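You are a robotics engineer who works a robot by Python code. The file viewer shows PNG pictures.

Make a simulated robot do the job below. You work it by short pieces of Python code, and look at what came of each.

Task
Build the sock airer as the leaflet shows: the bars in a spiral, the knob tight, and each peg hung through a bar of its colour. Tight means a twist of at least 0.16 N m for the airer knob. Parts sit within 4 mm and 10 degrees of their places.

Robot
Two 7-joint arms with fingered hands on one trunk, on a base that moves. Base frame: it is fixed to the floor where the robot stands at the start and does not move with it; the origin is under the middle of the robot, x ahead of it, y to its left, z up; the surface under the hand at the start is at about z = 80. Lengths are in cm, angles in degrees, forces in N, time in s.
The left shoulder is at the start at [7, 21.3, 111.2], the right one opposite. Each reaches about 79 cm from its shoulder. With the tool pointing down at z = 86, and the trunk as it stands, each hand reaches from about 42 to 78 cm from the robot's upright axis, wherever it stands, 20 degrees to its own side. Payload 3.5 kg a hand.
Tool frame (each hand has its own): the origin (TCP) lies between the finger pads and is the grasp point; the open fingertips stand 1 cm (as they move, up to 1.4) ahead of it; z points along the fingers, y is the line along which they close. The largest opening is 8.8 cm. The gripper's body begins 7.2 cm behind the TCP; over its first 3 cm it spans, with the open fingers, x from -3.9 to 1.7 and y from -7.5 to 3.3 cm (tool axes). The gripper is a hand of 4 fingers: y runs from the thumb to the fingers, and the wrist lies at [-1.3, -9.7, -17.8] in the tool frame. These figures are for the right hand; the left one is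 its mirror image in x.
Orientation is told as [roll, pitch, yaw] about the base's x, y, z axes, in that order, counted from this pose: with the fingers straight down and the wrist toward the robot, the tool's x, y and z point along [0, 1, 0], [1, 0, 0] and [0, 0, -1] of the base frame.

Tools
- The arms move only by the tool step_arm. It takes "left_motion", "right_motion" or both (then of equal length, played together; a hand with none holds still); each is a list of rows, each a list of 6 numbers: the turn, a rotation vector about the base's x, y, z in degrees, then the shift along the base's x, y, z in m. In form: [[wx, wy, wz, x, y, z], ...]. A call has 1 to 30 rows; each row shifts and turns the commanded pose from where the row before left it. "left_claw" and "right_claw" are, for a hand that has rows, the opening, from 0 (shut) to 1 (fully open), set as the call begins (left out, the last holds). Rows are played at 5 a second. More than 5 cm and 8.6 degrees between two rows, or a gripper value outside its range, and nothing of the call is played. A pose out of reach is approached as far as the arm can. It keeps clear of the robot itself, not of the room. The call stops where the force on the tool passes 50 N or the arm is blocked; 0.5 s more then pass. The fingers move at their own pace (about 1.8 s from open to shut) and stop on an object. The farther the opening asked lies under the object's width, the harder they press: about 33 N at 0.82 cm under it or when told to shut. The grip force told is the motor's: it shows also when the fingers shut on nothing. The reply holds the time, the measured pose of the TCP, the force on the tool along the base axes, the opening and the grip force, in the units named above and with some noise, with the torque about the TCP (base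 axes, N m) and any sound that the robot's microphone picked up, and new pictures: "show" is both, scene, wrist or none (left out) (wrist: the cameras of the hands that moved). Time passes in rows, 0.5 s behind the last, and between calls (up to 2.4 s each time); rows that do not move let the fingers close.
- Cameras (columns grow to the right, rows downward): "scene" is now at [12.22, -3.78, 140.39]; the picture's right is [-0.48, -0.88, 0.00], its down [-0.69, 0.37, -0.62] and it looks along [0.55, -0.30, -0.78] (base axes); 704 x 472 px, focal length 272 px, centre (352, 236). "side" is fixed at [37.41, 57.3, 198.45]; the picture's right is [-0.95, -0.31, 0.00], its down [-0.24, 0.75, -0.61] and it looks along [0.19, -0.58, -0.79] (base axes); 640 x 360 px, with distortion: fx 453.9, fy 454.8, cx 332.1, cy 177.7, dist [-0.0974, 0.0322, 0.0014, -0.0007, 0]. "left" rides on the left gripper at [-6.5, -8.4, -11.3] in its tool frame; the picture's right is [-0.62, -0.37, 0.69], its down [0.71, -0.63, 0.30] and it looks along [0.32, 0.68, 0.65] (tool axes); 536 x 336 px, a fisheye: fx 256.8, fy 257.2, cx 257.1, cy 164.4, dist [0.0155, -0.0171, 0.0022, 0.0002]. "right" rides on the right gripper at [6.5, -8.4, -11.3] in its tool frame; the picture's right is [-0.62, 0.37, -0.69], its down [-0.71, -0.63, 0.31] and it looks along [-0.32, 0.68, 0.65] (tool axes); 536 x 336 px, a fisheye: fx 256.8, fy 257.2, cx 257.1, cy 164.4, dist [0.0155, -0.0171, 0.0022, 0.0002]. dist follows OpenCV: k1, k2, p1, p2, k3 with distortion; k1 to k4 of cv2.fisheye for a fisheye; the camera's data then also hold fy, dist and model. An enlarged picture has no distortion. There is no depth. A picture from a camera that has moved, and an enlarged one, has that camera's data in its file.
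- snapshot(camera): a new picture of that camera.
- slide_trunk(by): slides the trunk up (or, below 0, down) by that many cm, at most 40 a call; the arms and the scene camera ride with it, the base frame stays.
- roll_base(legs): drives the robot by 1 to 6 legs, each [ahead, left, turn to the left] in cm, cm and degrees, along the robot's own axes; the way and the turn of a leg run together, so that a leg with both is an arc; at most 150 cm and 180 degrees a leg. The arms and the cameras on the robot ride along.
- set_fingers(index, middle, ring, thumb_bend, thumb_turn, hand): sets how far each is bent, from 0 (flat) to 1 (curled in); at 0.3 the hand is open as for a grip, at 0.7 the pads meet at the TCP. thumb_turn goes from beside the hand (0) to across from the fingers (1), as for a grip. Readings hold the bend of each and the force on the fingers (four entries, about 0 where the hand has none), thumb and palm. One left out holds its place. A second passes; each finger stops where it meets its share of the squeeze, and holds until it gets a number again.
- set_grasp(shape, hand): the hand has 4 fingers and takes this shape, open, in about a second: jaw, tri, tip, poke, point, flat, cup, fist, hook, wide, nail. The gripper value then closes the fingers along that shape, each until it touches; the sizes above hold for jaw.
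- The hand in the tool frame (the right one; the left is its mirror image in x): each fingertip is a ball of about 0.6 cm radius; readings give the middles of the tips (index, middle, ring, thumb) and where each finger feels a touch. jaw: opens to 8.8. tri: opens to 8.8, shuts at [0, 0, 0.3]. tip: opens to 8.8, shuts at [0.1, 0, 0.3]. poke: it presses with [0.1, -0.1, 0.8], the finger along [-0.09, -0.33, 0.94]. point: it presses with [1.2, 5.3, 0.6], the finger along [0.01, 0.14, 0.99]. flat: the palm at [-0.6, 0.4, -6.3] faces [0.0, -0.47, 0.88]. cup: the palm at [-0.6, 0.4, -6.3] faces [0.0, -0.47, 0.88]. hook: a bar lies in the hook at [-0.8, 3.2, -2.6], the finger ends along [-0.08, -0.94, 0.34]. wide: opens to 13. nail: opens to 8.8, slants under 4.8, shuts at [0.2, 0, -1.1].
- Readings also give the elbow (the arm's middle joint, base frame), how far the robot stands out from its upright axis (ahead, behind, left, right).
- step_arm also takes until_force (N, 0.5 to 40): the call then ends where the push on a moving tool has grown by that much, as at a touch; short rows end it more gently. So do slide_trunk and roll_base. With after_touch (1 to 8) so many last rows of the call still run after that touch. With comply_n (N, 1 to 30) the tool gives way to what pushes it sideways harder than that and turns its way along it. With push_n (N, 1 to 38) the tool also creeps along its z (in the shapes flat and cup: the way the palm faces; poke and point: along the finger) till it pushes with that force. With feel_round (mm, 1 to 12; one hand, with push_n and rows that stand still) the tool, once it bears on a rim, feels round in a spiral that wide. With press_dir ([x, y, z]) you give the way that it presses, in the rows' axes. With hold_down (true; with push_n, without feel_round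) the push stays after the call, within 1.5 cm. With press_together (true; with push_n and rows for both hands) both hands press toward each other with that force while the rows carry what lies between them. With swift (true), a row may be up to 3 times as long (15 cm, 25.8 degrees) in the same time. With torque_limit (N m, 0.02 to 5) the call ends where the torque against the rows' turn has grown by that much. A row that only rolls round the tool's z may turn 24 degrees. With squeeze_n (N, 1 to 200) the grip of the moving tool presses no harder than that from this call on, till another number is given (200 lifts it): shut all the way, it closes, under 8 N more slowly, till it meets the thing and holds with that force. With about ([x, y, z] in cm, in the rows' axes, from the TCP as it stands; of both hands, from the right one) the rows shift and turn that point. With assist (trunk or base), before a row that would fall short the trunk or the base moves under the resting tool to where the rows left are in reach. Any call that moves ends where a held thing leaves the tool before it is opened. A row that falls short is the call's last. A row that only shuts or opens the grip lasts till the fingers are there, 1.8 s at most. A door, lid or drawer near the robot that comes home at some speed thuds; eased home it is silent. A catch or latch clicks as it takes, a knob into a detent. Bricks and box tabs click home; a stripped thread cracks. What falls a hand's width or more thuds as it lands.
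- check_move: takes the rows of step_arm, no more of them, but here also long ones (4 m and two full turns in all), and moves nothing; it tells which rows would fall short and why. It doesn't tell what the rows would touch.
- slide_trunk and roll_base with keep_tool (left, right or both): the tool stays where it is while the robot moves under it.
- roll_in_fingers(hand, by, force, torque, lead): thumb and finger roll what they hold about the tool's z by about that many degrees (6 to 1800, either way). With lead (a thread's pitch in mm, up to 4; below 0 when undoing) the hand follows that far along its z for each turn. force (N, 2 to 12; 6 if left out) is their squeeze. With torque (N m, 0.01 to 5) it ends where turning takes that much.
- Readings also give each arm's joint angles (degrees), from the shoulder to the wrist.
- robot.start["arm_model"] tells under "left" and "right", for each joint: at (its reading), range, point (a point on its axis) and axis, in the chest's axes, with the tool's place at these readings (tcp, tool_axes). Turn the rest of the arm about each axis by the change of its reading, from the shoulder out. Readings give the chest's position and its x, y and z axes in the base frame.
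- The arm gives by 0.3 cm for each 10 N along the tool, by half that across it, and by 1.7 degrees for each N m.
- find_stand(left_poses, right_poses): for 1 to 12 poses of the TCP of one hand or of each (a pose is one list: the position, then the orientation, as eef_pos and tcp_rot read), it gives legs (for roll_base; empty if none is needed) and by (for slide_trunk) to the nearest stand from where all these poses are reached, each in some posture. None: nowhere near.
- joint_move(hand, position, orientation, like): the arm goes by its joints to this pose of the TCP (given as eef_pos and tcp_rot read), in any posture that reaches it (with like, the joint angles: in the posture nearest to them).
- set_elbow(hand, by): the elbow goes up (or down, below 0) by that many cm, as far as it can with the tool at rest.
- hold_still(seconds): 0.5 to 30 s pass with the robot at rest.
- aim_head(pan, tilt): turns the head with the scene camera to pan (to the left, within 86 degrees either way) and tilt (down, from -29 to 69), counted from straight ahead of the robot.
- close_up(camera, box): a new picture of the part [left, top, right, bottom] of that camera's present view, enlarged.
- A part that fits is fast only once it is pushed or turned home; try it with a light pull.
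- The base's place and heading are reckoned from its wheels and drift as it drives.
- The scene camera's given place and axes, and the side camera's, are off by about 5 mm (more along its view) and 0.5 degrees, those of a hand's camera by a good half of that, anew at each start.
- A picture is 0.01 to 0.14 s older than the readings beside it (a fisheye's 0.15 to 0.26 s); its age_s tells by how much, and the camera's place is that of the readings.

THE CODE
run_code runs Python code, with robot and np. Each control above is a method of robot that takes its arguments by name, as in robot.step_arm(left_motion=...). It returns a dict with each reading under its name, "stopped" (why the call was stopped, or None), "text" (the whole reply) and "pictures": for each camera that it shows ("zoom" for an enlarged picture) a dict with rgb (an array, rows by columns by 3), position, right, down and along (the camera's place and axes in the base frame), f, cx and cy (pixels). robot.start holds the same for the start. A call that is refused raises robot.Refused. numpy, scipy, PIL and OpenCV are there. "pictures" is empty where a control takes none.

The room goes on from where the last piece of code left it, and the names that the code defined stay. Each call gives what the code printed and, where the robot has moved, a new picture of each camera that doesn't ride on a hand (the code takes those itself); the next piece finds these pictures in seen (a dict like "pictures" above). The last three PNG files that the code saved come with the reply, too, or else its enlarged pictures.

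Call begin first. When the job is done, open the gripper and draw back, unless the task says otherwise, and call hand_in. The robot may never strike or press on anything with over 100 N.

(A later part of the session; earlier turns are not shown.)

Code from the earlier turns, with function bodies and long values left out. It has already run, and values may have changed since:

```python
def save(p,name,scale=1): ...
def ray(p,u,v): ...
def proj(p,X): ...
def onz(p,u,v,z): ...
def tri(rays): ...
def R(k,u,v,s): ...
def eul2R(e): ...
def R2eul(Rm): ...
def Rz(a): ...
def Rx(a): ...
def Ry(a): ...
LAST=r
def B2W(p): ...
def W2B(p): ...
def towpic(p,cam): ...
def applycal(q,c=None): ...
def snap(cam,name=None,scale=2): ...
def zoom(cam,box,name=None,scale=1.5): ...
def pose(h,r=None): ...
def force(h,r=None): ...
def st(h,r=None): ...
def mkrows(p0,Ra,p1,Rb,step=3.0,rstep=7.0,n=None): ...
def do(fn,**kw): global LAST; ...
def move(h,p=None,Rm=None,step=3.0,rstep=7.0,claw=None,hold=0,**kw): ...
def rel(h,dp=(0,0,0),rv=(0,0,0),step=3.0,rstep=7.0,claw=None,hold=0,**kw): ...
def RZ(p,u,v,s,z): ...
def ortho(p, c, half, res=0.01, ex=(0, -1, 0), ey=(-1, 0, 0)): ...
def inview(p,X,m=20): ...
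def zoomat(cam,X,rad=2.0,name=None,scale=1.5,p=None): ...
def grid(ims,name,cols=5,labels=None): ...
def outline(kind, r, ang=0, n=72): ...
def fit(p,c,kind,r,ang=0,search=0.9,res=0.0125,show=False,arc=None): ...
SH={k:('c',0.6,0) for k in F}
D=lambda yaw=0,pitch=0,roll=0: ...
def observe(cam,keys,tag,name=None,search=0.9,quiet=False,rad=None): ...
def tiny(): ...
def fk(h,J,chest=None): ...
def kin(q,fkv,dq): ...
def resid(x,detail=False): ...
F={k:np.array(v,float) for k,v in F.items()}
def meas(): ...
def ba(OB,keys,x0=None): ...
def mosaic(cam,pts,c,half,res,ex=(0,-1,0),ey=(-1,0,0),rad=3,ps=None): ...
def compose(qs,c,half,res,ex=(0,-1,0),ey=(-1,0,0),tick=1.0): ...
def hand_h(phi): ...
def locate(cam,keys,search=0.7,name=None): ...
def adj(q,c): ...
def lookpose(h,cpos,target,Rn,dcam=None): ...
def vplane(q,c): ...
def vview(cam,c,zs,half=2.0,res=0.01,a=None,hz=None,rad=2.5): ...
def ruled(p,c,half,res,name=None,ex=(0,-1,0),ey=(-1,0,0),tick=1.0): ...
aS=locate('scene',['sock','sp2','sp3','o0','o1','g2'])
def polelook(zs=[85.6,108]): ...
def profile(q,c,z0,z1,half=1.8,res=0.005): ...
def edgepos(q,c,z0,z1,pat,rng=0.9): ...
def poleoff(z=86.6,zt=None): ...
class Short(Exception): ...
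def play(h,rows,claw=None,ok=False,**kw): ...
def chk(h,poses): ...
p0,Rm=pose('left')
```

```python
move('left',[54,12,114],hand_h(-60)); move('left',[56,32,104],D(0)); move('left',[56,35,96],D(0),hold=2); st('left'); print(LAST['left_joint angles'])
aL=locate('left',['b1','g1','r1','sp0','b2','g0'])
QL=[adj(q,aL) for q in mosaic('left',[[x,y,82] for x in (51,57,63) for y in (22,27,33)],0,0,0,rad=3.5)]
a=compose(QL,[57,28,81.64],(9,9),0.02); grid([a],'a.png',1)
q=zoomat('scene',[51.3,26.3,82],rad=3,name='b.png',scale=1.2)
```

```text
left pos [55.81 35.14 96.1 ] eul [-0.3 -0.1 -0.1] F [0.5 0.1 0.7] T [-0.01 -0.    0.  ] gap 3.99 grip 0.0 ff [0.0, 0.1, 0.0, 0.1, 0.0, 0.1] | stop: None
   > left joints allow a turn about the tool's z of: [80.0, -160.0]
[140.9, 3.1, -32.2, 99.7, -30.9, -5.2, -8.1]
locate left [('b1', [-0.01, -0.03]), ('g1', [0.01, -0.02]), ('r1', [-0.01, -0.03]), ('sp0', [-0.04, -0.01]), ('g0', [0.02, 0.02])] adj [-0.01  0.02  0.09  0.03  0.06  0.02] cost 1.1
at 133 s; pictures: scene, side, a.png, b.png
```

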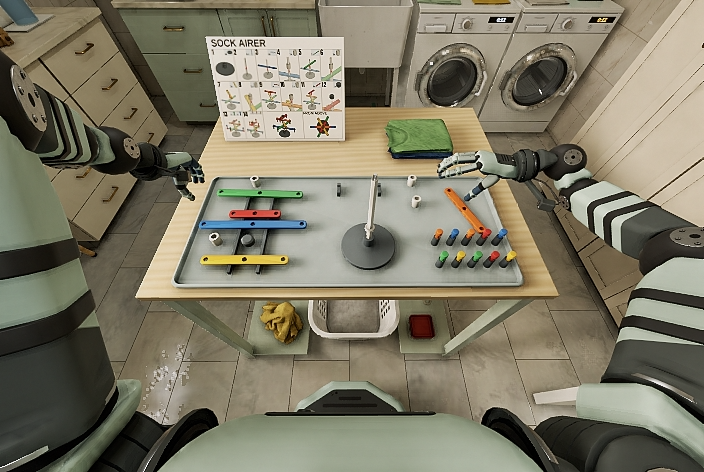

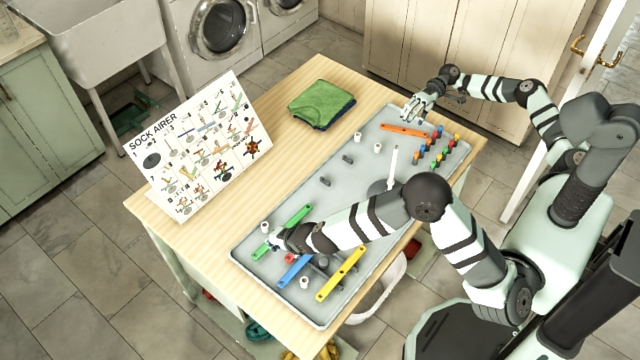

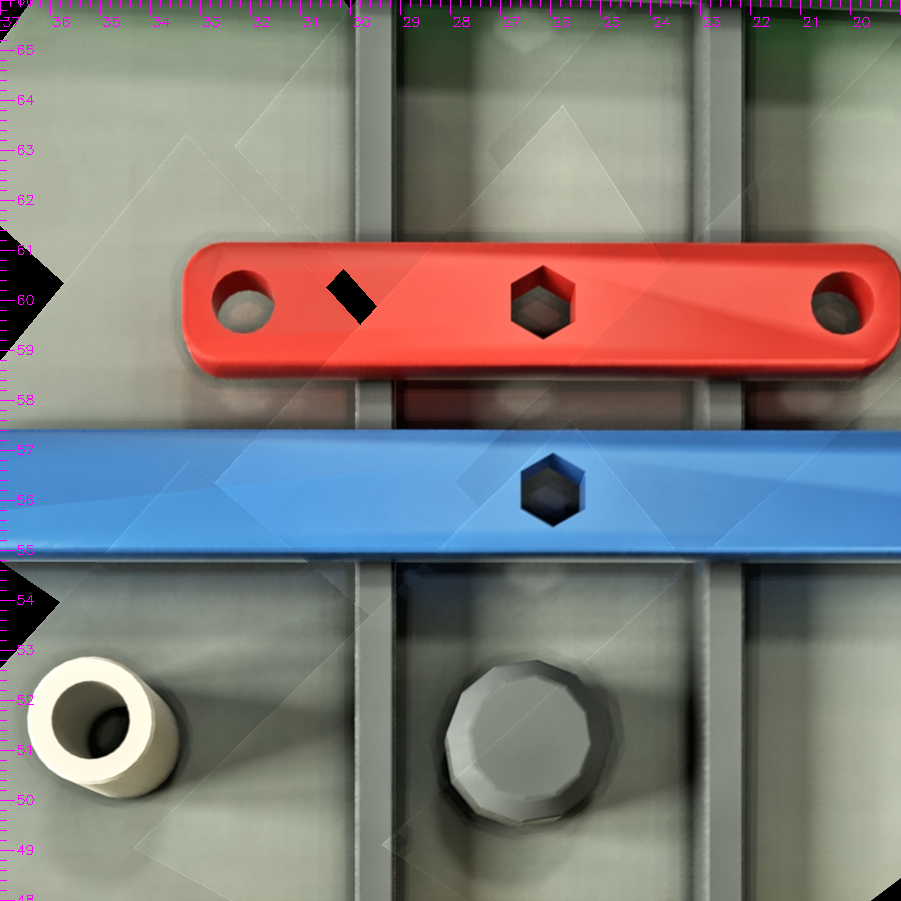

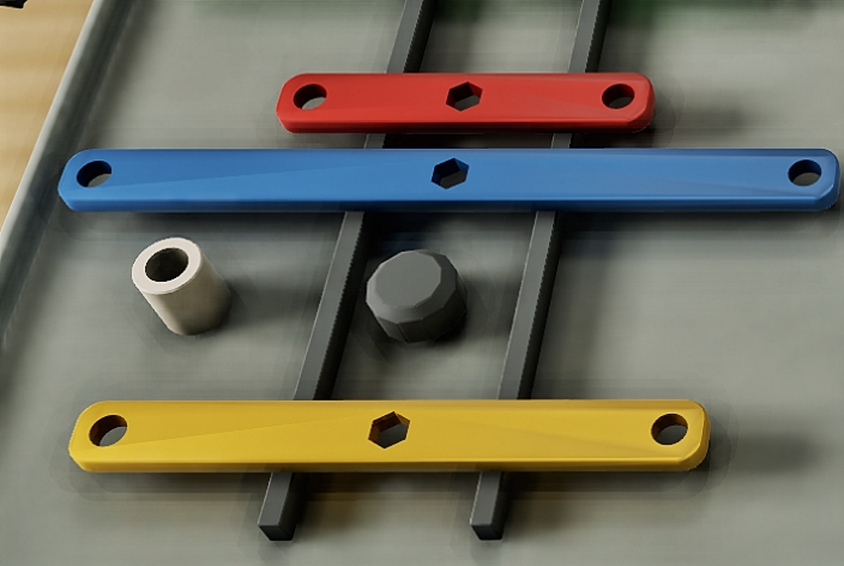

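```python
do('set_grasp',shape='poke',hand='left'); print(LAST['left_fingertips'],LAST['left_bend'])
def tipW(h,i): 
    p,Rm=pose(h); return p+Rm@np.array(LAST[h+'_fingertips'][i])
t=np.array(LAST['left_fingertips'][0])
move('left',np.array([57.76,26.2,85.0])-D(0)@t,D(0),hold=2); st('left'); print(tipW('left',0))
aL=locate('left',['b1','g1','r2','b2','g2'])
p0,Rm=pose('left'); zoomat('left',p0+[0,0,-1.5],rad=4,name='a.png');
```

```text
[[-0.17, 0.04, 0.28], [0.79, -0.31, -3.53], [2.16, -0.63, -4.24], [-1.15, 0.21, -3.09]] [0.7, 0.9, 0.92, 1.0, 0.9]
left pos [57.76 26.61 85.31] eul [ 0.3 -0.2 -0.1] F [-0.5  0.7 -0.3] T [0.01 0.01 0.04] gap 0.0 grip 0.0 ff [0.0, 0.1, 0.0, 0.1, 0.1, 0.0] | stop: None
   > left joints allow a turn about the tool's z of: [80.0, -140.0]
[57.69 26.5  85.11]
locate left [('b1', [-0.08, 0.08]), ('g1', [-0.05, 0.08]), ('r2', [-0.07, 0.07]), ('b2', [-0.08, 0.07]), ('g2', [-0.06, 0.06])] adj [ 0.02 -0.1   0.04 -0.03  0.02 -0.01] cost 1.3
at 136 s; pictures: scene, side, a.png
```

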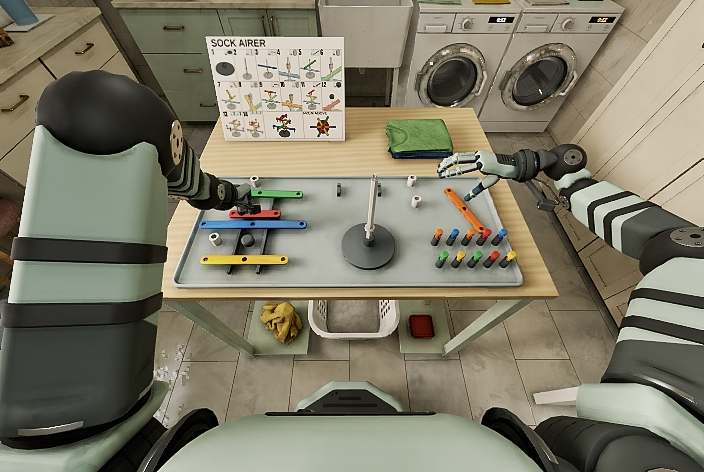

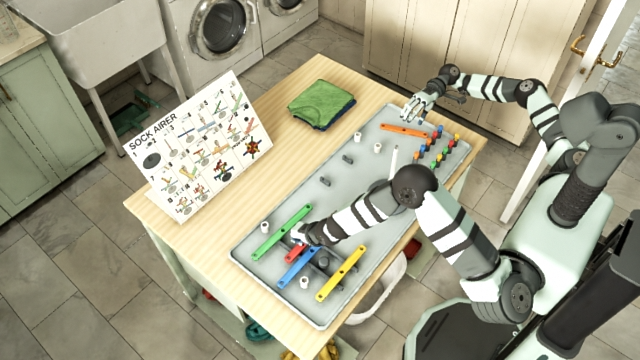

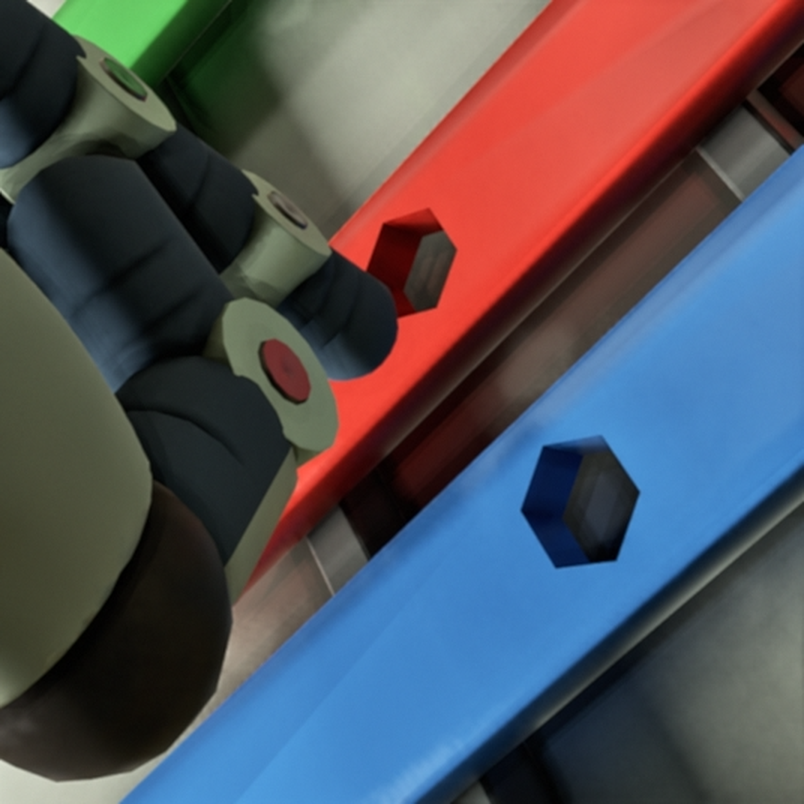

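```python
rel('left',(0,-0.3,-2.0),step=1); rel('left',(0,0,-0.9),step=0.2,until_force=3); st('left'); print(tipW('left',0))
rel('left',(1.9,0,0),step=0.25,until_force=4); st('left')
rel('left',(-0.3,0,0),step=0.3); rel('left',(0,0,5),step=1.5); move('left',[56,34,93],D(0),hold=2)
do('set_grasp',shape='jaw',hand='left')
def remeasure(cam,keys,a=None,search=1.0,name=None,guess=None):
    ps=snap(cam); ims=[]
    for k in keys:
        g=F[k] if guess is None else F[k]+guess
        q=zoomat(cam,g,p=ps,rad=search+1)
        if a is not None: q=adj(q,a)
        o=fit(q,g,*SH[k],search=search,show=True)
        if o is None: print(k,'none'); continue
        ims.append(o['im']); print(k,o['X'],'moved',(o['X']-F[k])[:2],'q %.2f ang %.1f'%(o['q'],o['ang']))
        if o['q']>0.6: F[k]=o['X']
    if name: grid(ims,name)
aL=locate('left',['g0','g1','g2','sp0','sp1'])
remeasure('left',['r0','r1','r2'],aL,guess=np.array([2,0,0]),name='a.png'); remeasure('left',['b1','b2'],aL)
```

```text
left pos [57.68 26.15 82.32] eul [ 0.3 -0.2  0. ] F [ 0.2 -0.2  0.6] T [ 0.03 -0.02  0.  ] gap 0.0 grip 0.0 ff [0.0, 0.0, 0.1, 0.0, 0.0, 0.0] | stop: None
   > left joints allow a turn about the tool's z of: [80.0, -140.0]
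[57.6  26.04 82.12]
left pos [59.54 26.08 82.4 ] eul [ 0.2 -0.2 -0.1] F [ 0.8  0.1 -0.4] T [ 0.    0.   -0.01] gap 0.0 grip 0.0 ff [0.1, 0.1, 0.0, 0.0, 0.1, 0.1] | stop: None
   > left joints allow a turn about the tool's z of: [70.0, -120.0]
locate left [('g0', [0.01, 0.1]), ('g1', [0.02, 0.07]), ('g2', [0.03, 0.05]), ('sp0', [-0.02, 0.07]), ('sp1', [0.03, 0.08])] adj [ 0.06 -0.03  0.03  0.05  0.02  0.03] cost 0.6
r0 [61.21 32.   82.44] moved [ 1.63 -0.04] q 0.92 ang 0.0
r1 [61.56 26.19 82.43] moved [ 1.98 -0.04] q 0.96 ang 3.5
r2 [61.9  20.4  82.44] moved [ 2.33 -0.03] q 1.00 ang 0.0
b1 [55.94 26.04 82.43] moved [ 0.   -0.01] q 0.86 ang 0.1
b2 [55.92 13.02 82.43] moved [-0.   -0.01] q 1.00 ang 0.0
at 145 s; pictures: scene, side, a.png
```

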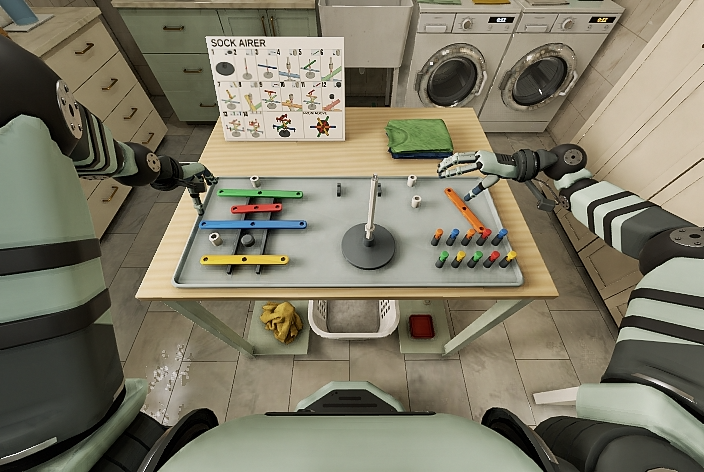

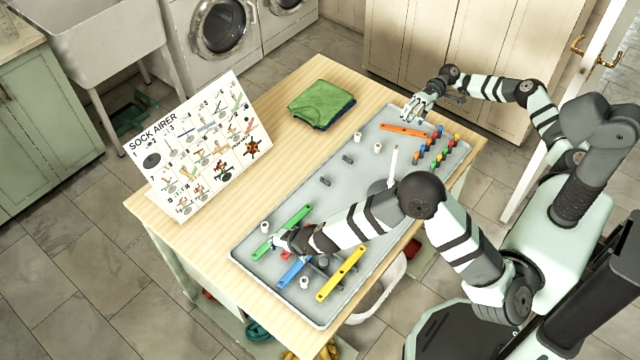

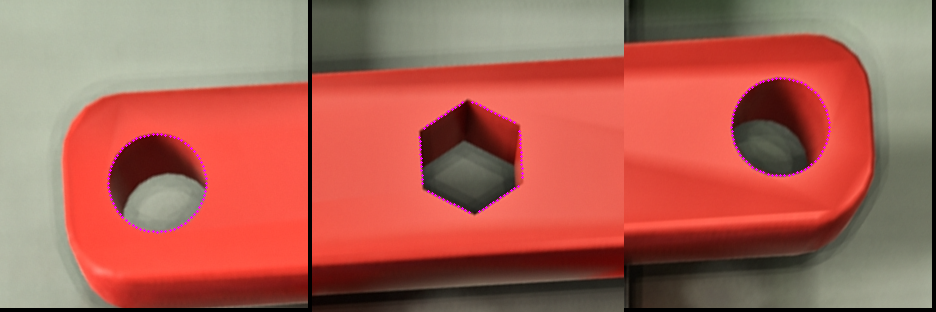

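```python
PO=np.array([49.97,-4.52,0])
for yaw in (60,0,-60,-120):
    Rm=D(yaw); t=PO+Rm[:,0]*5.1
    print(yaw,t[:2],chk('left',[([56,28,108],D(0)),([54,14,109],D(yaw/2)),(t+[0,0,109],Rm),(t+[0,0,104],Rm),(t+[0,0,97],Rm),(t+[0,0,89.5],Rm)]))
```

```text
60 [45.55 -1.97] left hand would fall short: row 3, 4, 5, 6 (row 3: the arm would meet the robot's body; short by 6.7 cm and 12.0 degrees; no clear posture reaches the last pose from here; it does with the base -7.1 cm ahead and -7.1 to the left; it does with the tool turned by [-10.0, 12.0, 0.0] degrees about the base axes; with assist the robot looks for a place from which the rows are in reach)
0 [49.97  0.58] every row is in reach
-60 [54.39 -1.97] every row is in reach
-120 [54.39 -7.07] left hand would fall short: row 3 (row 3: the arm is stretched; short by 1.0 cm and 3.0 degrees; another posture of the arm reaches the last pose; with assist the robot looks for a place from which the rows are in reach)
at 145 s; pictures: scene, side
```

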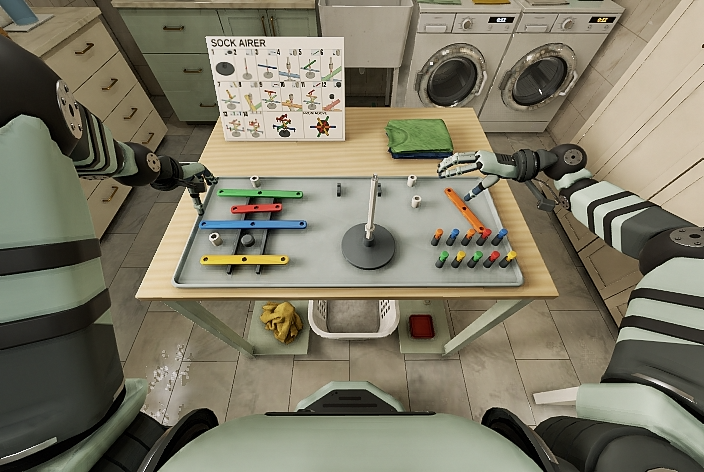

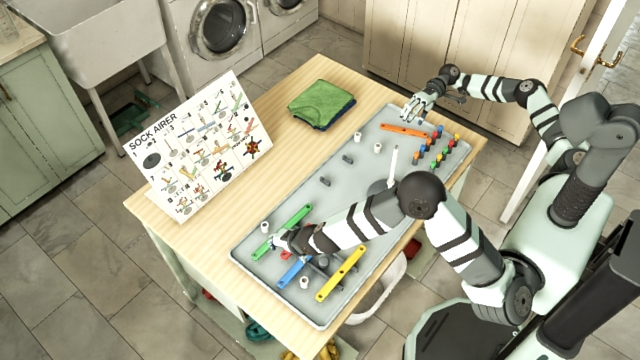

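```python
def truepose(h,a):
    # TCP pose corrected by a camera adjustment a (taken at this very pose)
    q=snap(h); q2=adj(dict(q),a)
    M1=np.array([q['right'],q['down'],q['along']]).T; M2=np.array([q2['right'],q2['down'],q2['along']]).T; dR=M2@M1.T
    p,Rm=pose(h); return q2['position']+dR@(p-q['position']),dR@Rm
def goto_true(h,a,p,Rm,**kw):
    p0,Ra=truepose(h,a); return play(h,mkrows(p0,Ra,p,Rm,kw.pop('step',1.0),kw.pop('rstep',5.0))+[[0]*6]*kw.pop('hold',0),**kw)
move('left',[55.94,31.3,86],D(0),claw=0.39,hold=4); st('left')
aL=locate('left',['b1','b2','r1','r2','g2']); print(truepose('left',aL)[0],LAST['left_fingertips'])
goto_true('left',aL,[55.94,31.3,82.22],D(0),step=0.5,until_force=3); st('left')
p0,Rm=pose('left'); zoomat('left',p0+[0,-1.5,0],rad=5,name='a.png');
```

```text
left pos [56.12 31.38 85.98] eul [0.  0.3 0.2] F [ 0.3 -0.2  0.2] T [-0.   -0.04 -0.01] gap 3.26 grip 0.0 ff [0.1, 0.0, 0.0, 0.0, 0.0, 0.1] | stop: None
   > left joints allow a turn about the tool's z of: [80.0, -160.0]
locate left [('b1', [0.05, 0.09]), ('r1', [0.09, 0.1]), ('r2', [0.1, 0.06])] adj [ 0.09 -0.03  0.02  0.02  0.06  0.06] cost 1.2
[56.12 31.3  85.9 ] [[-0.5, 2.31, 0.44], [0.99, 2.32, 0.27], [2.26, 2.44, -0.06], [0.04, -2.26, 0.31]]
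left pos [56.   31.47 82.47] eul [ 0.  -0.1  0.4] F [-0.5  0.1  0.6] T [-0.03  0.02 -0.01] gap 3.35 grip 0.1 ff [0.0, 0.1, 0.0, 0.1, 0.1, 0.0] | stop: None
   > left joints allow a turn about the tool's z of: [80.0, -150.0]
at 149 s; pictures: scene, side, a.png
```

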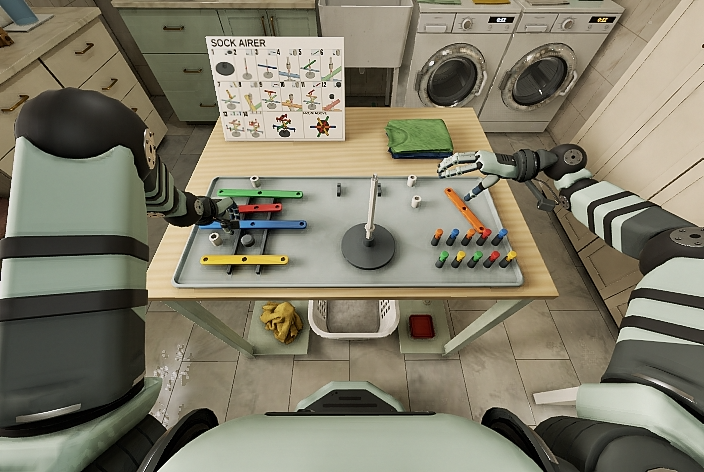

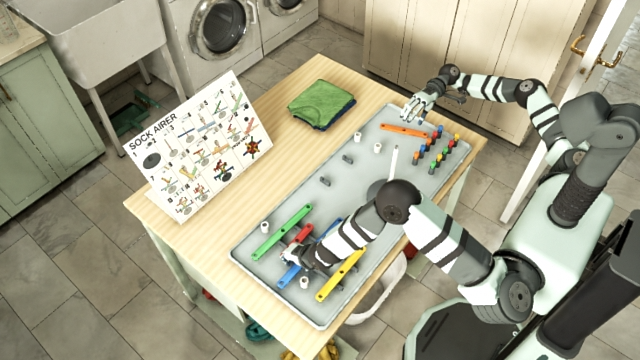

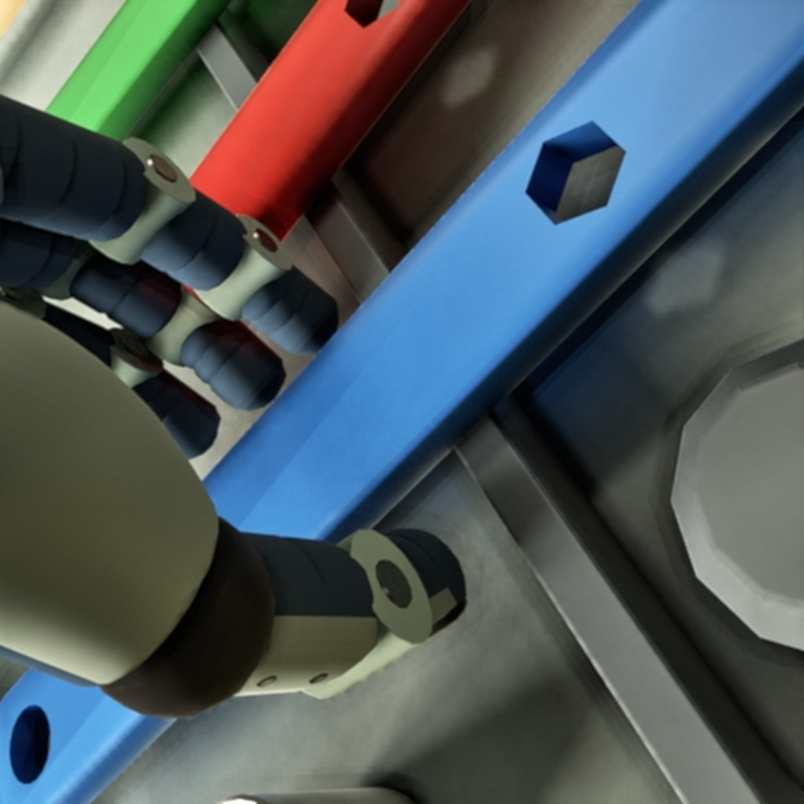

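```python
aL=locate('left',['b0','b1','b2','r1','r2','g2']); tp=truepose('left',aL)[0]; print(tp)
rel('left',(55.94-tp[0],0,82.25-tp[2]),step=0.2,hold=1)
rel('left',claw=0,hold=7,squeeze_n=25); st('left'); print(LAST['left_touch'])
rel('left',(0,0,4),step=0.5,hold=3); st('left'); print(LAST['left_touch'],LAST['left_mean force'])
snap('left','a.png',2);
```

```text
locate left [('b0', [0.11, 0.07]), ('b1', [0.11, 0.09]), ('r1', [0.09, 0.09]), ('r2', [0.08, 0.11])] adj [ 0.07  0.01 -0.12  0.02  0.04 -0.03] cost 1.9
[55.88 31.38 82.49]
left pos [55.82 31.39 82.11] eul [ 0.  -0.1  0.4] F [0.5 0.8 0. ] T [ 0.01 -0.01 -0.01] gap 0.35 grip 11.4 ff [0.9, 0.0, 0.1, 0.1, 0.3, 0.0] | stop: None
   > left joints allow a turn about the tool's z of: [80.0, -150.0]
[[-0.64, 0.71, -1.67], None, None, [-0.02, -0.94, -3.31]]
left pos [55.8  31.35 86.03] eul [ 0.1 -0.1  0.4] F [-0.8  0.3 -0.3] T [ 0.01 -0.05 -0.01] gap 0.03 grip 11.6 ff [0.8, 0.0, 0.0, 0.1, 0.3, 0.1] | stop: None
   > left joints allow a turn about the tool's z of: [80.0, -160.0]
[[-0.61, 0.41, -1.61], None, None, None] [0.3, -0.4, -0.29]
at 155 s; pictures: scene, side, a.png
```

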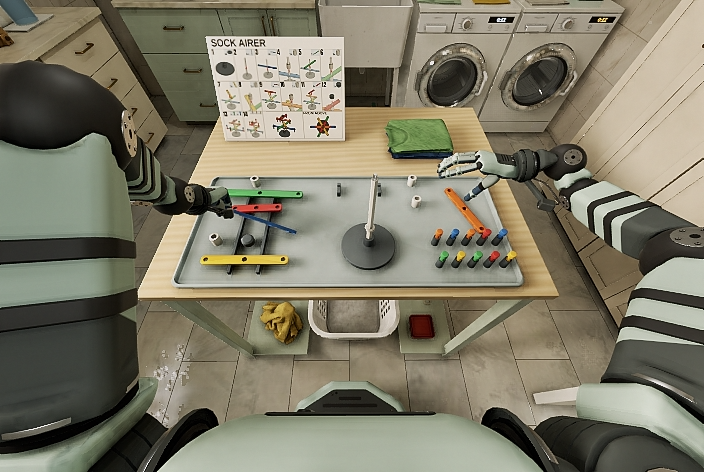

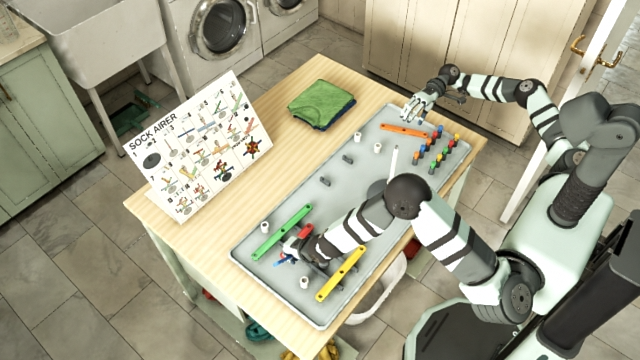

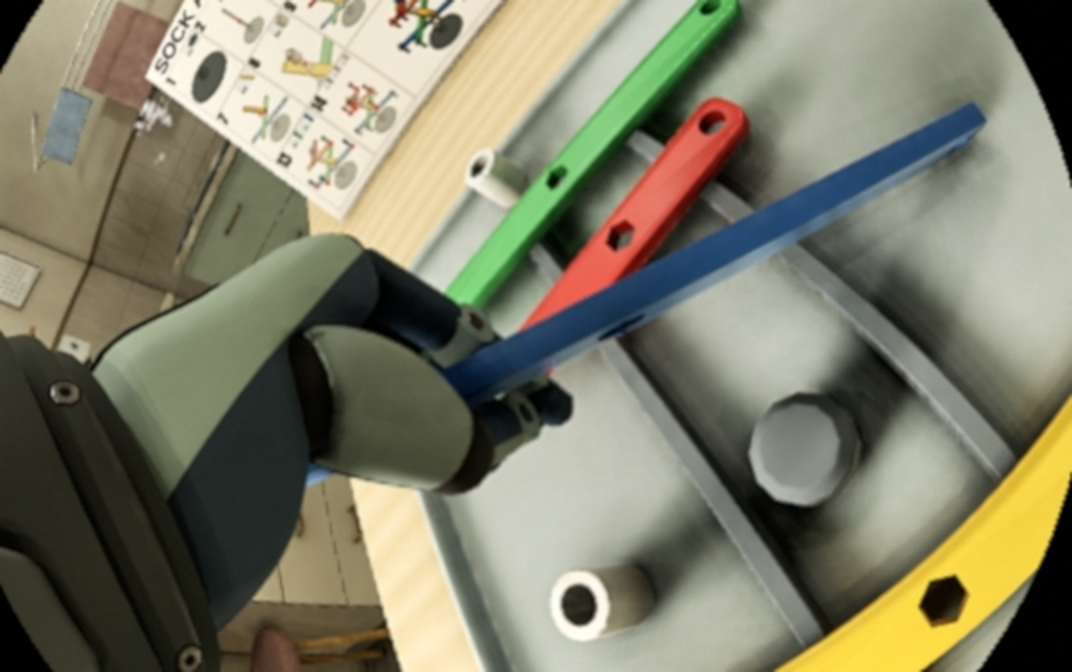

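```python
zoomat('scene',[55,26,85],rad=10,name='a.png');
zoomat('side',[55,26,85],rad=12,name='b.png');
zoomat('right',[55,22,85],rad=10,name='c.png');
```

```text
at 155 s; pictures: a.png, b.png, c.png
```

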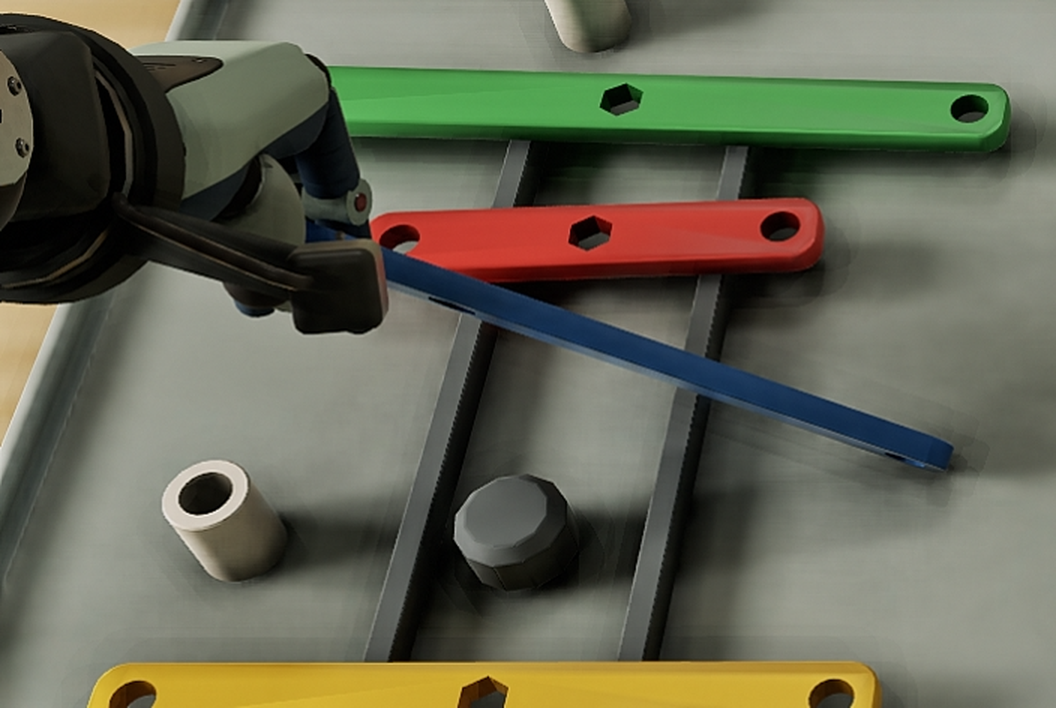

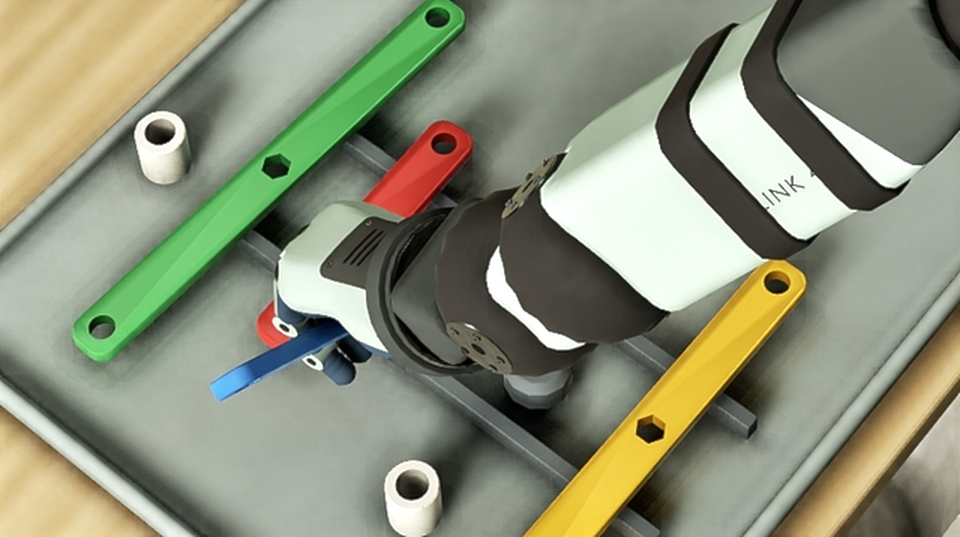

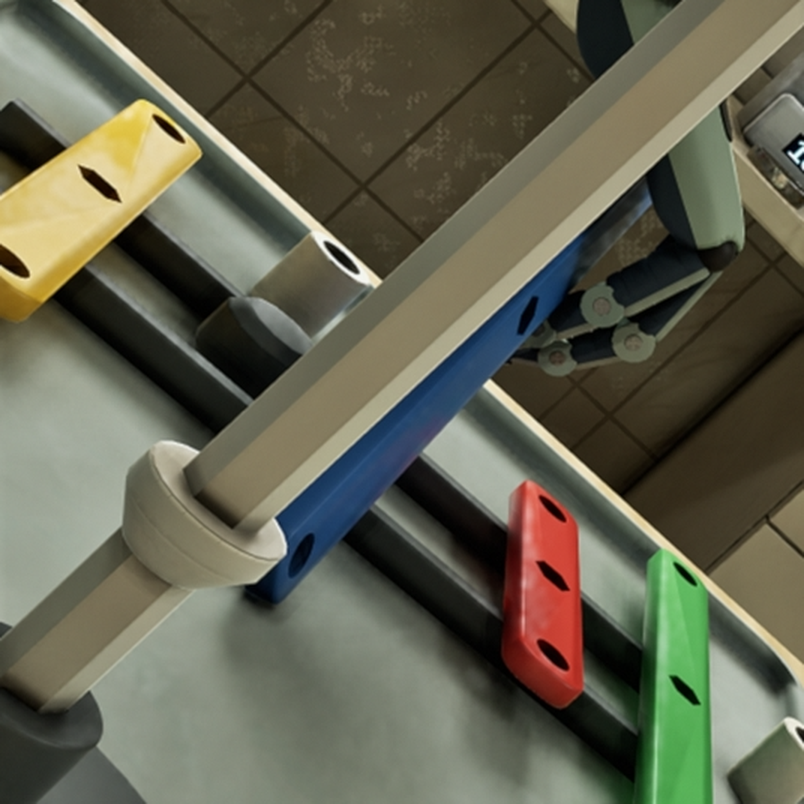

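```python
rel('left',(0.3,0,-4.2),step=0.4,until_force=3); st('left')
for c in (0.08,0.14,0.2,0.26,0.32,0.39):
    rel('left',claw=c,hold=2); print(c,LAST['left_finger_gap'],LAST.get('left_touch'),[l for l in LAST['text'].split('\n') if 'heard' in l])
snap('left','a.png',2);
```

```text
left pos [56.21 31.4  81.83] eul [ 0.  -0.1  0.4] F [-0.7  0.7  0.1] T [ 0.02 -0.06 -0.03] gap 0.03 grip 11.7 ff [0.6, 0.0, 0.1, 0.0, 0.4, 0.0] | stop: None
   > left joints allow a turn about the tool's z of: [80.0, -150.0]
0.08 0.76 None []
0.14 1.24 None []
0.2 1.72 None []
0.26 2.25 [None, None, [2.33, 1.27, -0.12], [-0.12, -1.54, -0.49]] []
0.32 2.81 None []
0.39 3.37 None []
at 164 s; pictures: scene, side, a.png
```

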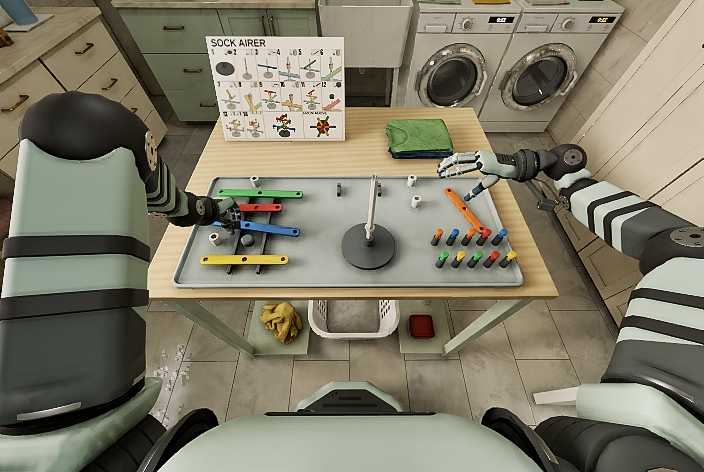

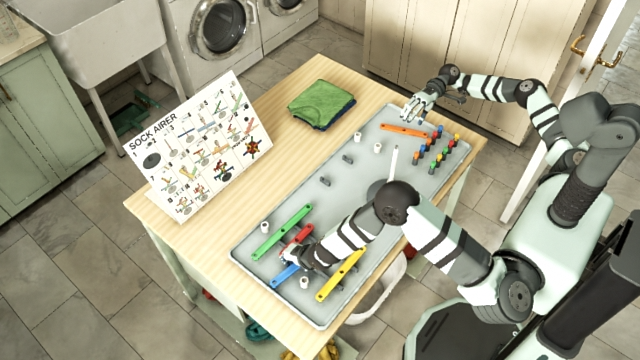

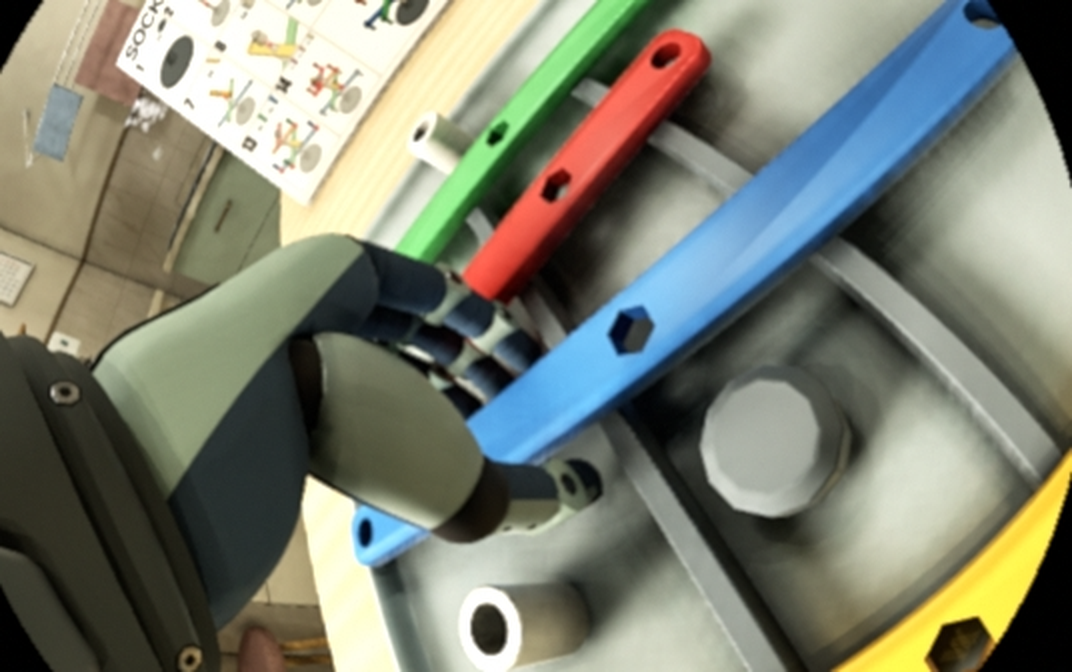

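```python
rel('left',claw=0.47,hold=2); rel('left',(0,0,3),step=0.5); st('left'); rel('left',(0,2,8),hold=2)
aL=locate('left',['g0','g1','g2','sp0','sp1','r1','r2'])
q=zoomat('scene',[56,27,82.4],rad=10); a=ruled(q,[56,27,82.44],(16,8),0.03,'a.png')
```

```text
left pos [56.24 31.52 84.82] eul [ 0.  -0.1  0.4] F [-0.  -0.4 -0.5] T [-0.01 -0.03  0.01] gap 4.07 grip 0.1 ff [0.0, 0.0, 0.1, 0.0, 0.0, 0.0] | stop: None
   > left joints allow a turn about the tool's z of: [80.0, -150.0]
locate left [('g1', [-0.05, -0.08]), ('g2', [-0.04, -0.03]), ('sp0', [0.03, -0.12]), ('sp1', [-0.09, -0.09]), ('r1', [0.25, -0.14]), ('r2', [-0.22, -0.12])] adj [-0.1   0.3   0.04  0.38  0.08 -0.33] cost 410.2
at 168 s; pictures: scene, side, a.png
```

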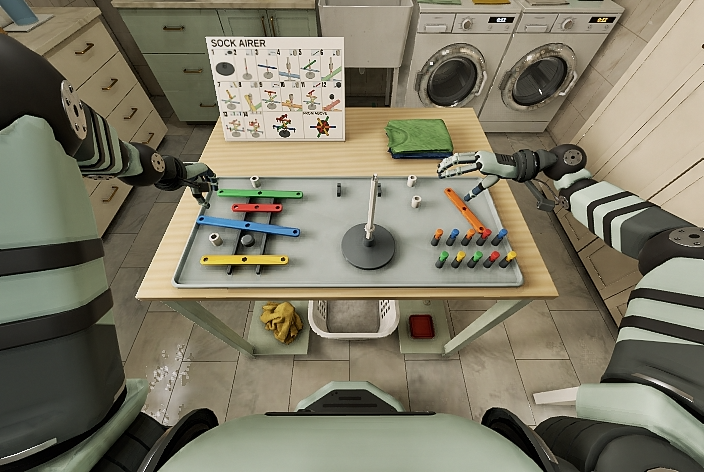

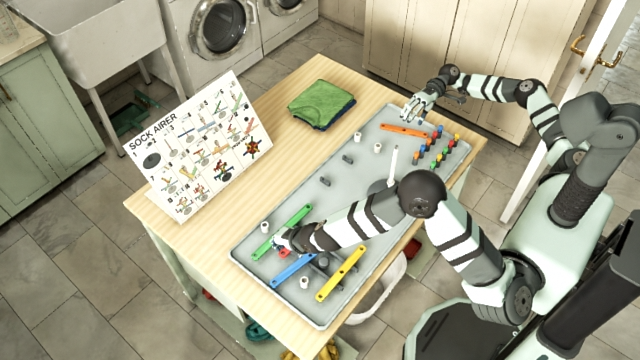

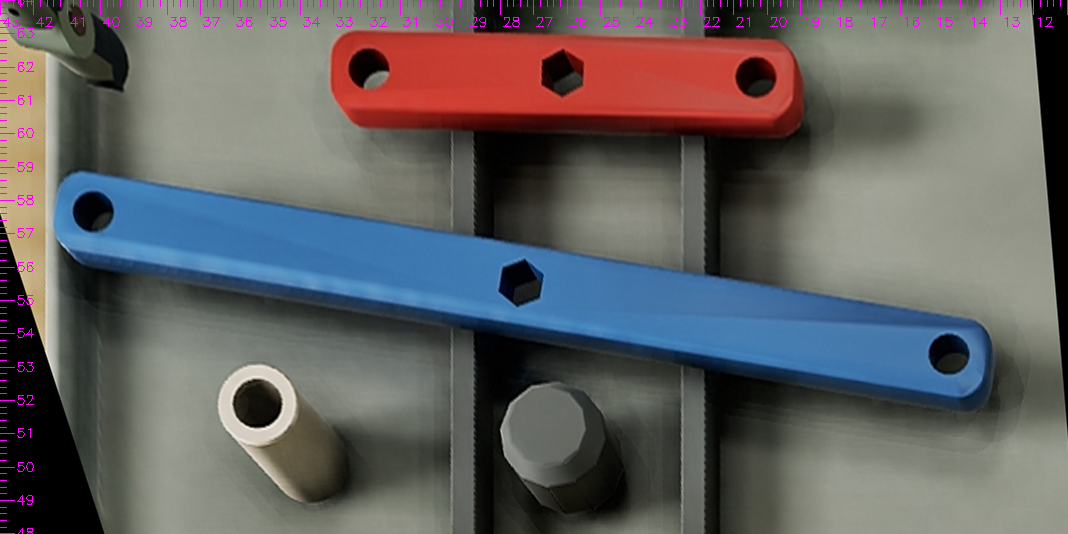

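```python
F['b0'][:2]=[57.7,40.25];F['b1'][:2]=[55.55,27.4];F['b2'][:2]=[53.4,14.55]; SH['b1']=('h',0.62,-9.6); SH['r1']=('h',0.62,-1)
remeasure('scene',['b0','b1','b2','r0','r1','r2'],aS)
do('set_grasp',shape='poke',hand='left')
move('left',[45.15,29.6,85],D(0),hold=2); 
rel('left',(0,0,-2.2),step=0.1,until_force=1.5); do('hold_still',seconds=0.5); st('left')
aL=locate('left',['y0','y1','y2','b0','b1','b2','sp0','r1']); tp,tR=truepose('left',aL); print(tp,LAST['left_fingertips'][0],LAST.get('left_touch'),LAST['left_mean force'])
tiny()
```

```text
b0 [57.67 40.22 82.44] moved [-0.03 -0.03] q 1.00 ang 0.0
b1 [55.53 27.38 82.43] moved [-0.02 -0.02] q 0.96 ang -9.4
b2 [53.38 14.54 82.43] moved [-0.02 -0.01] q 1.00 ang 0.0
r0 [61.95 31.93 82.44] moved [ 0.74 -0.06] q 0.97 ang 0.0
r1 [61.84 26.13 82.43] moved [ 0.28 -0.06] q 1.00 ang -1.4
r2 [61.71 20.33 82.44] moved [-0.19 -0.07] q 1.00 ang 0.0
left pos [45.26 29.57 83.51] eul [ 0.   0.3 -0.2] F [ 0.  -1.2  1. ] T [-0.06  0.03 -0.03] gap 0.0 grip 0.0 ff [0.8, 0.1, 0.0, 0.0, 0.0, 0.1] | stop: None
locate left [('y1', [-0.08, -0.16]), ('y2', [-0.04, -0.03]), ('b1', [-0.24, -0.15]), ('r1', [-0.34, -0.11])] adj [-0.16  0.08 -0.1   0.1  -0.04  0.13] cost 4.8
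[45.23 29.68 83.68] [-0.17, 0.04, 0.29] [[-0.43, 0.41, 0.86], None, None, None] [0.2, -0.01, 0.61]
at 175 s; pictures: scene, side, t.png
```

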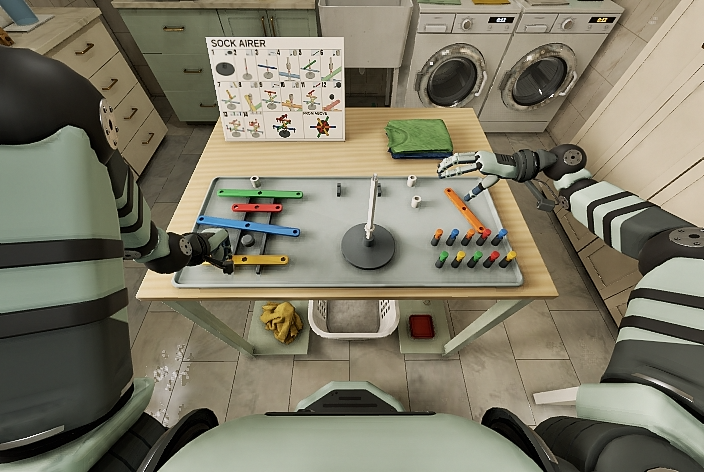

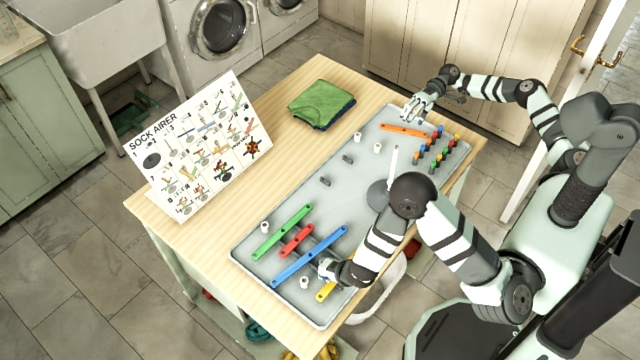

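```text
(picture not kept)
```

```python
res_=[]
for i,(y,yaw) in enumerate([(29.6,0),(29.3,15),(29.6,25)]):
    rel('left',(0,0,1),step=0.5); move('left',[45.15,y,84.3],D(yaw),hold=1)
    for j in range(14):
        rel('left',(0,0,-0.08),hold=1)
        if LAST['left_finger forces'][0]>0.8: break
    tz=[];ff=[]
    for j in range(3):
        do('hold_still',seconds=0.5); t=LAST.get('left_touch'); ff.append(LAST['left_finger forces'][0])
        if t and t[0]: tz.append(t[0])
    aL=locate('left',['y0','y1','y2','b0','b1','b2','sp0','r1','g1','g2']); tp,tR=truepose('left',aL)
    print(pose('left')[0],tp,LAST['left_fingertips'][0],np.mean(tz,0) if tz else None,ff)
rel('left',(0,0,5),step=1)
tiny()
```

```text
locate left [('y1', [0.01, -0.12]), ('y2', [0.02, -0.09]), ('b1', [-0.07, -0.12]), ('r1', [-0.13, -0.1]), ('g1', [-0.17, -0.1])] adj [-0.06  0.09 -0.03  0.07 -0.09  0.07] cost 1.9
[45.22 29.28 83.47] [45.18 29.39 83.52] [-0.23, -0.11, 0.22] [-0.43  0.29  0.86] [1.0, 1.1, 0.0]
locate left [('y1', [0.06, -0.03]), ('y2', [0.07, -0.05]), ('b1', [0.07, -0.03]), ('r1', [0.09, -0.03]), ('g1', [0.13, -0.02])] adj [ 0.    0.06  0.   -0.02 -0.03  0.06] cost 0.8
[45.05 29.17 83.44] [45.   29.21 83.43] [-0.22, 0.02, 0.36] None [0.2, 0.2, 0.2]
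locate left [('y1', [0.04, -0.06]), ('y2', [0.07, -0.09]), ('b1', [0.05, -0.04]), ('r1', [0.06, -0.04])] adj [-0.02  0.07  0.04  0.08 -0.05  0.09] cost 1.3
[45.06 29.54 83.56] [45.03 29.61 83.54] [-0.22, 0.02, 0.36] [-0.39  0.33  0.92] [2.5, 2.6, 2.4]
at 206 s; pictures: scene, side, t.png
```

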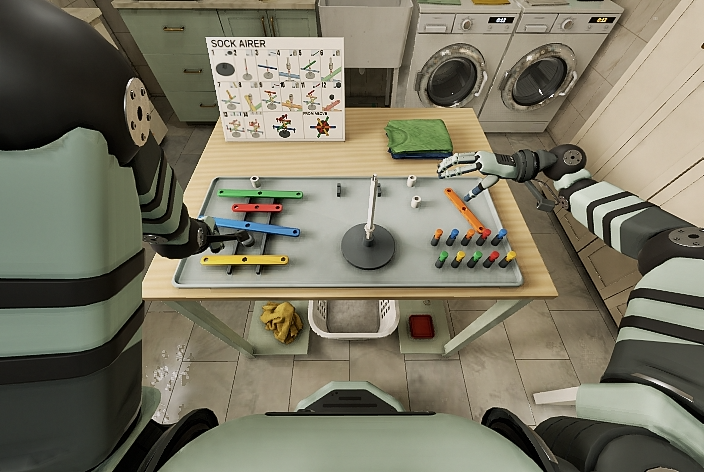

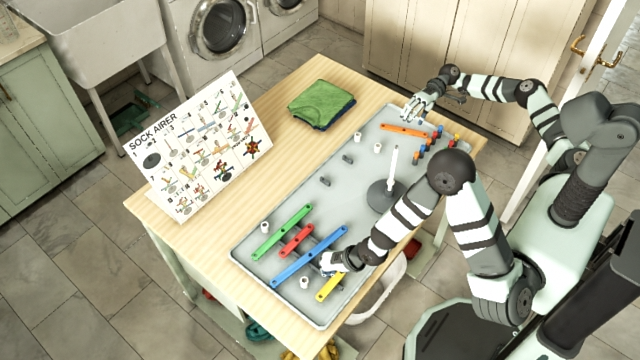

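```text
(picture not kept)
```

```python
DZ=0.2
do('set_grasp',shape='jaw',hand='left')
def bar_grasp_pose(k,d,h='left',tilt=3.5,dz=0.0):
    u=F[k+'0']-F[k+'2']; u[2]=0; u/=np.linalg.norm(u); yaw=np.degrees(np.arctan2(u[1],u[0]))-90
    s=1 if h=='left' else -1
    Rm=Rz(yaw)@Rx(-s*tilt)@D(0); p=F[k+'1']+s*u*d; p[2]=F[k+'1'][2]-0.4+0.3+DZ+dz
    return p,Rm
pg,Rg=bar_grasp_pose('b',4.1,dz=0.03); print(pg,R2eul(Rg))
move('left',[pg[0],pg[1],90],Rg,claw=0.39); move('left',pg+[0,0,2.5],Rg,hold=2)
LM=['b0','b1','b2','r1','r2','g1','g2']
aL=locate('left',LM); goto_true('left',aL,pg,Rg,step=0.5,until_force=3,hold=1)
aL=locate('left',LM); print(truepose('left',aL)[0],pg); st('left')
tiny()
```

```text
[56.21 31.42 82.56] [-3.5   0.   -9.49]
locate left [('b0', [0.04, 0.09]), ('b1', [0.04, -0.01]), ('b2', [0.03, -0.13]), ('r1', [0.09, -0.02]), ('r2', [0.1, -0.08]), ('g1', [0.15, -0.02])] adj [ 0.06  0.03  0.1  -0.01 -0.01  0.05] cost 1.4
locate left [('b0', [-0.11, -0.04]), ('b1', [-0.07, -0.01]), ('r1', [-0.09, 0.02]), ('r2', [-0.07, 0.04]), ('g1', [-0.08, 0.03])] adj [-0.07 -0.03  0.01  0.06  0.08  0.11] cost 1.7
[56.37 31.25 82.78] [56.21 31.42 82.56]
left pos [56.32 31.25 82.74] eul [-3.4  0.2 -9.4] F [ 0.1 -0.1  0.2] T [-0.06 -0.    0.  ] gap 3.41 grip 0.1 ff [0.0, 0.0, 0.0, 0.0, 0.1, 0.0] | stop: None
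   > left joints allow a turn about the tool's z of: [90.0, -150.0]
at 212 s; pictures: scene, side, t.png
```

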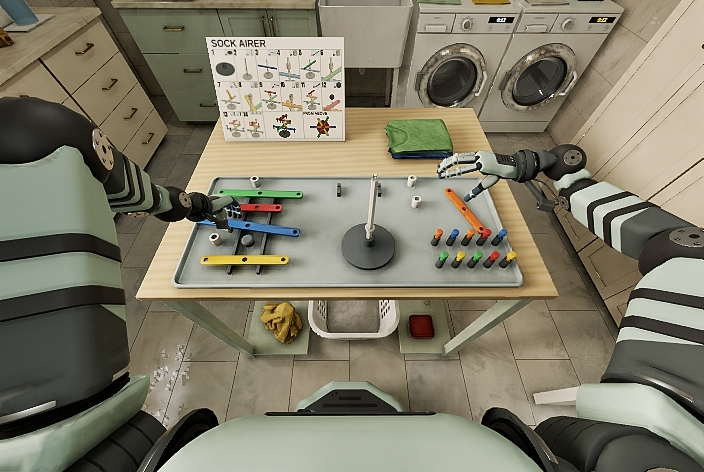

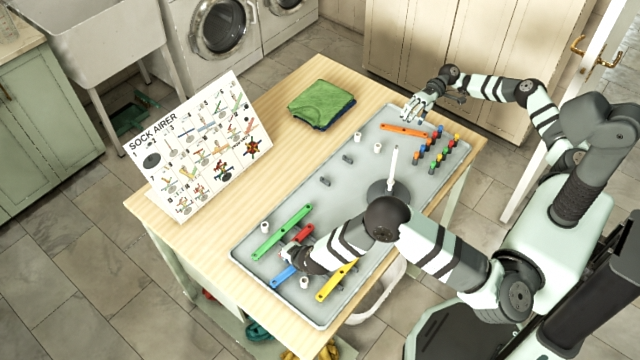

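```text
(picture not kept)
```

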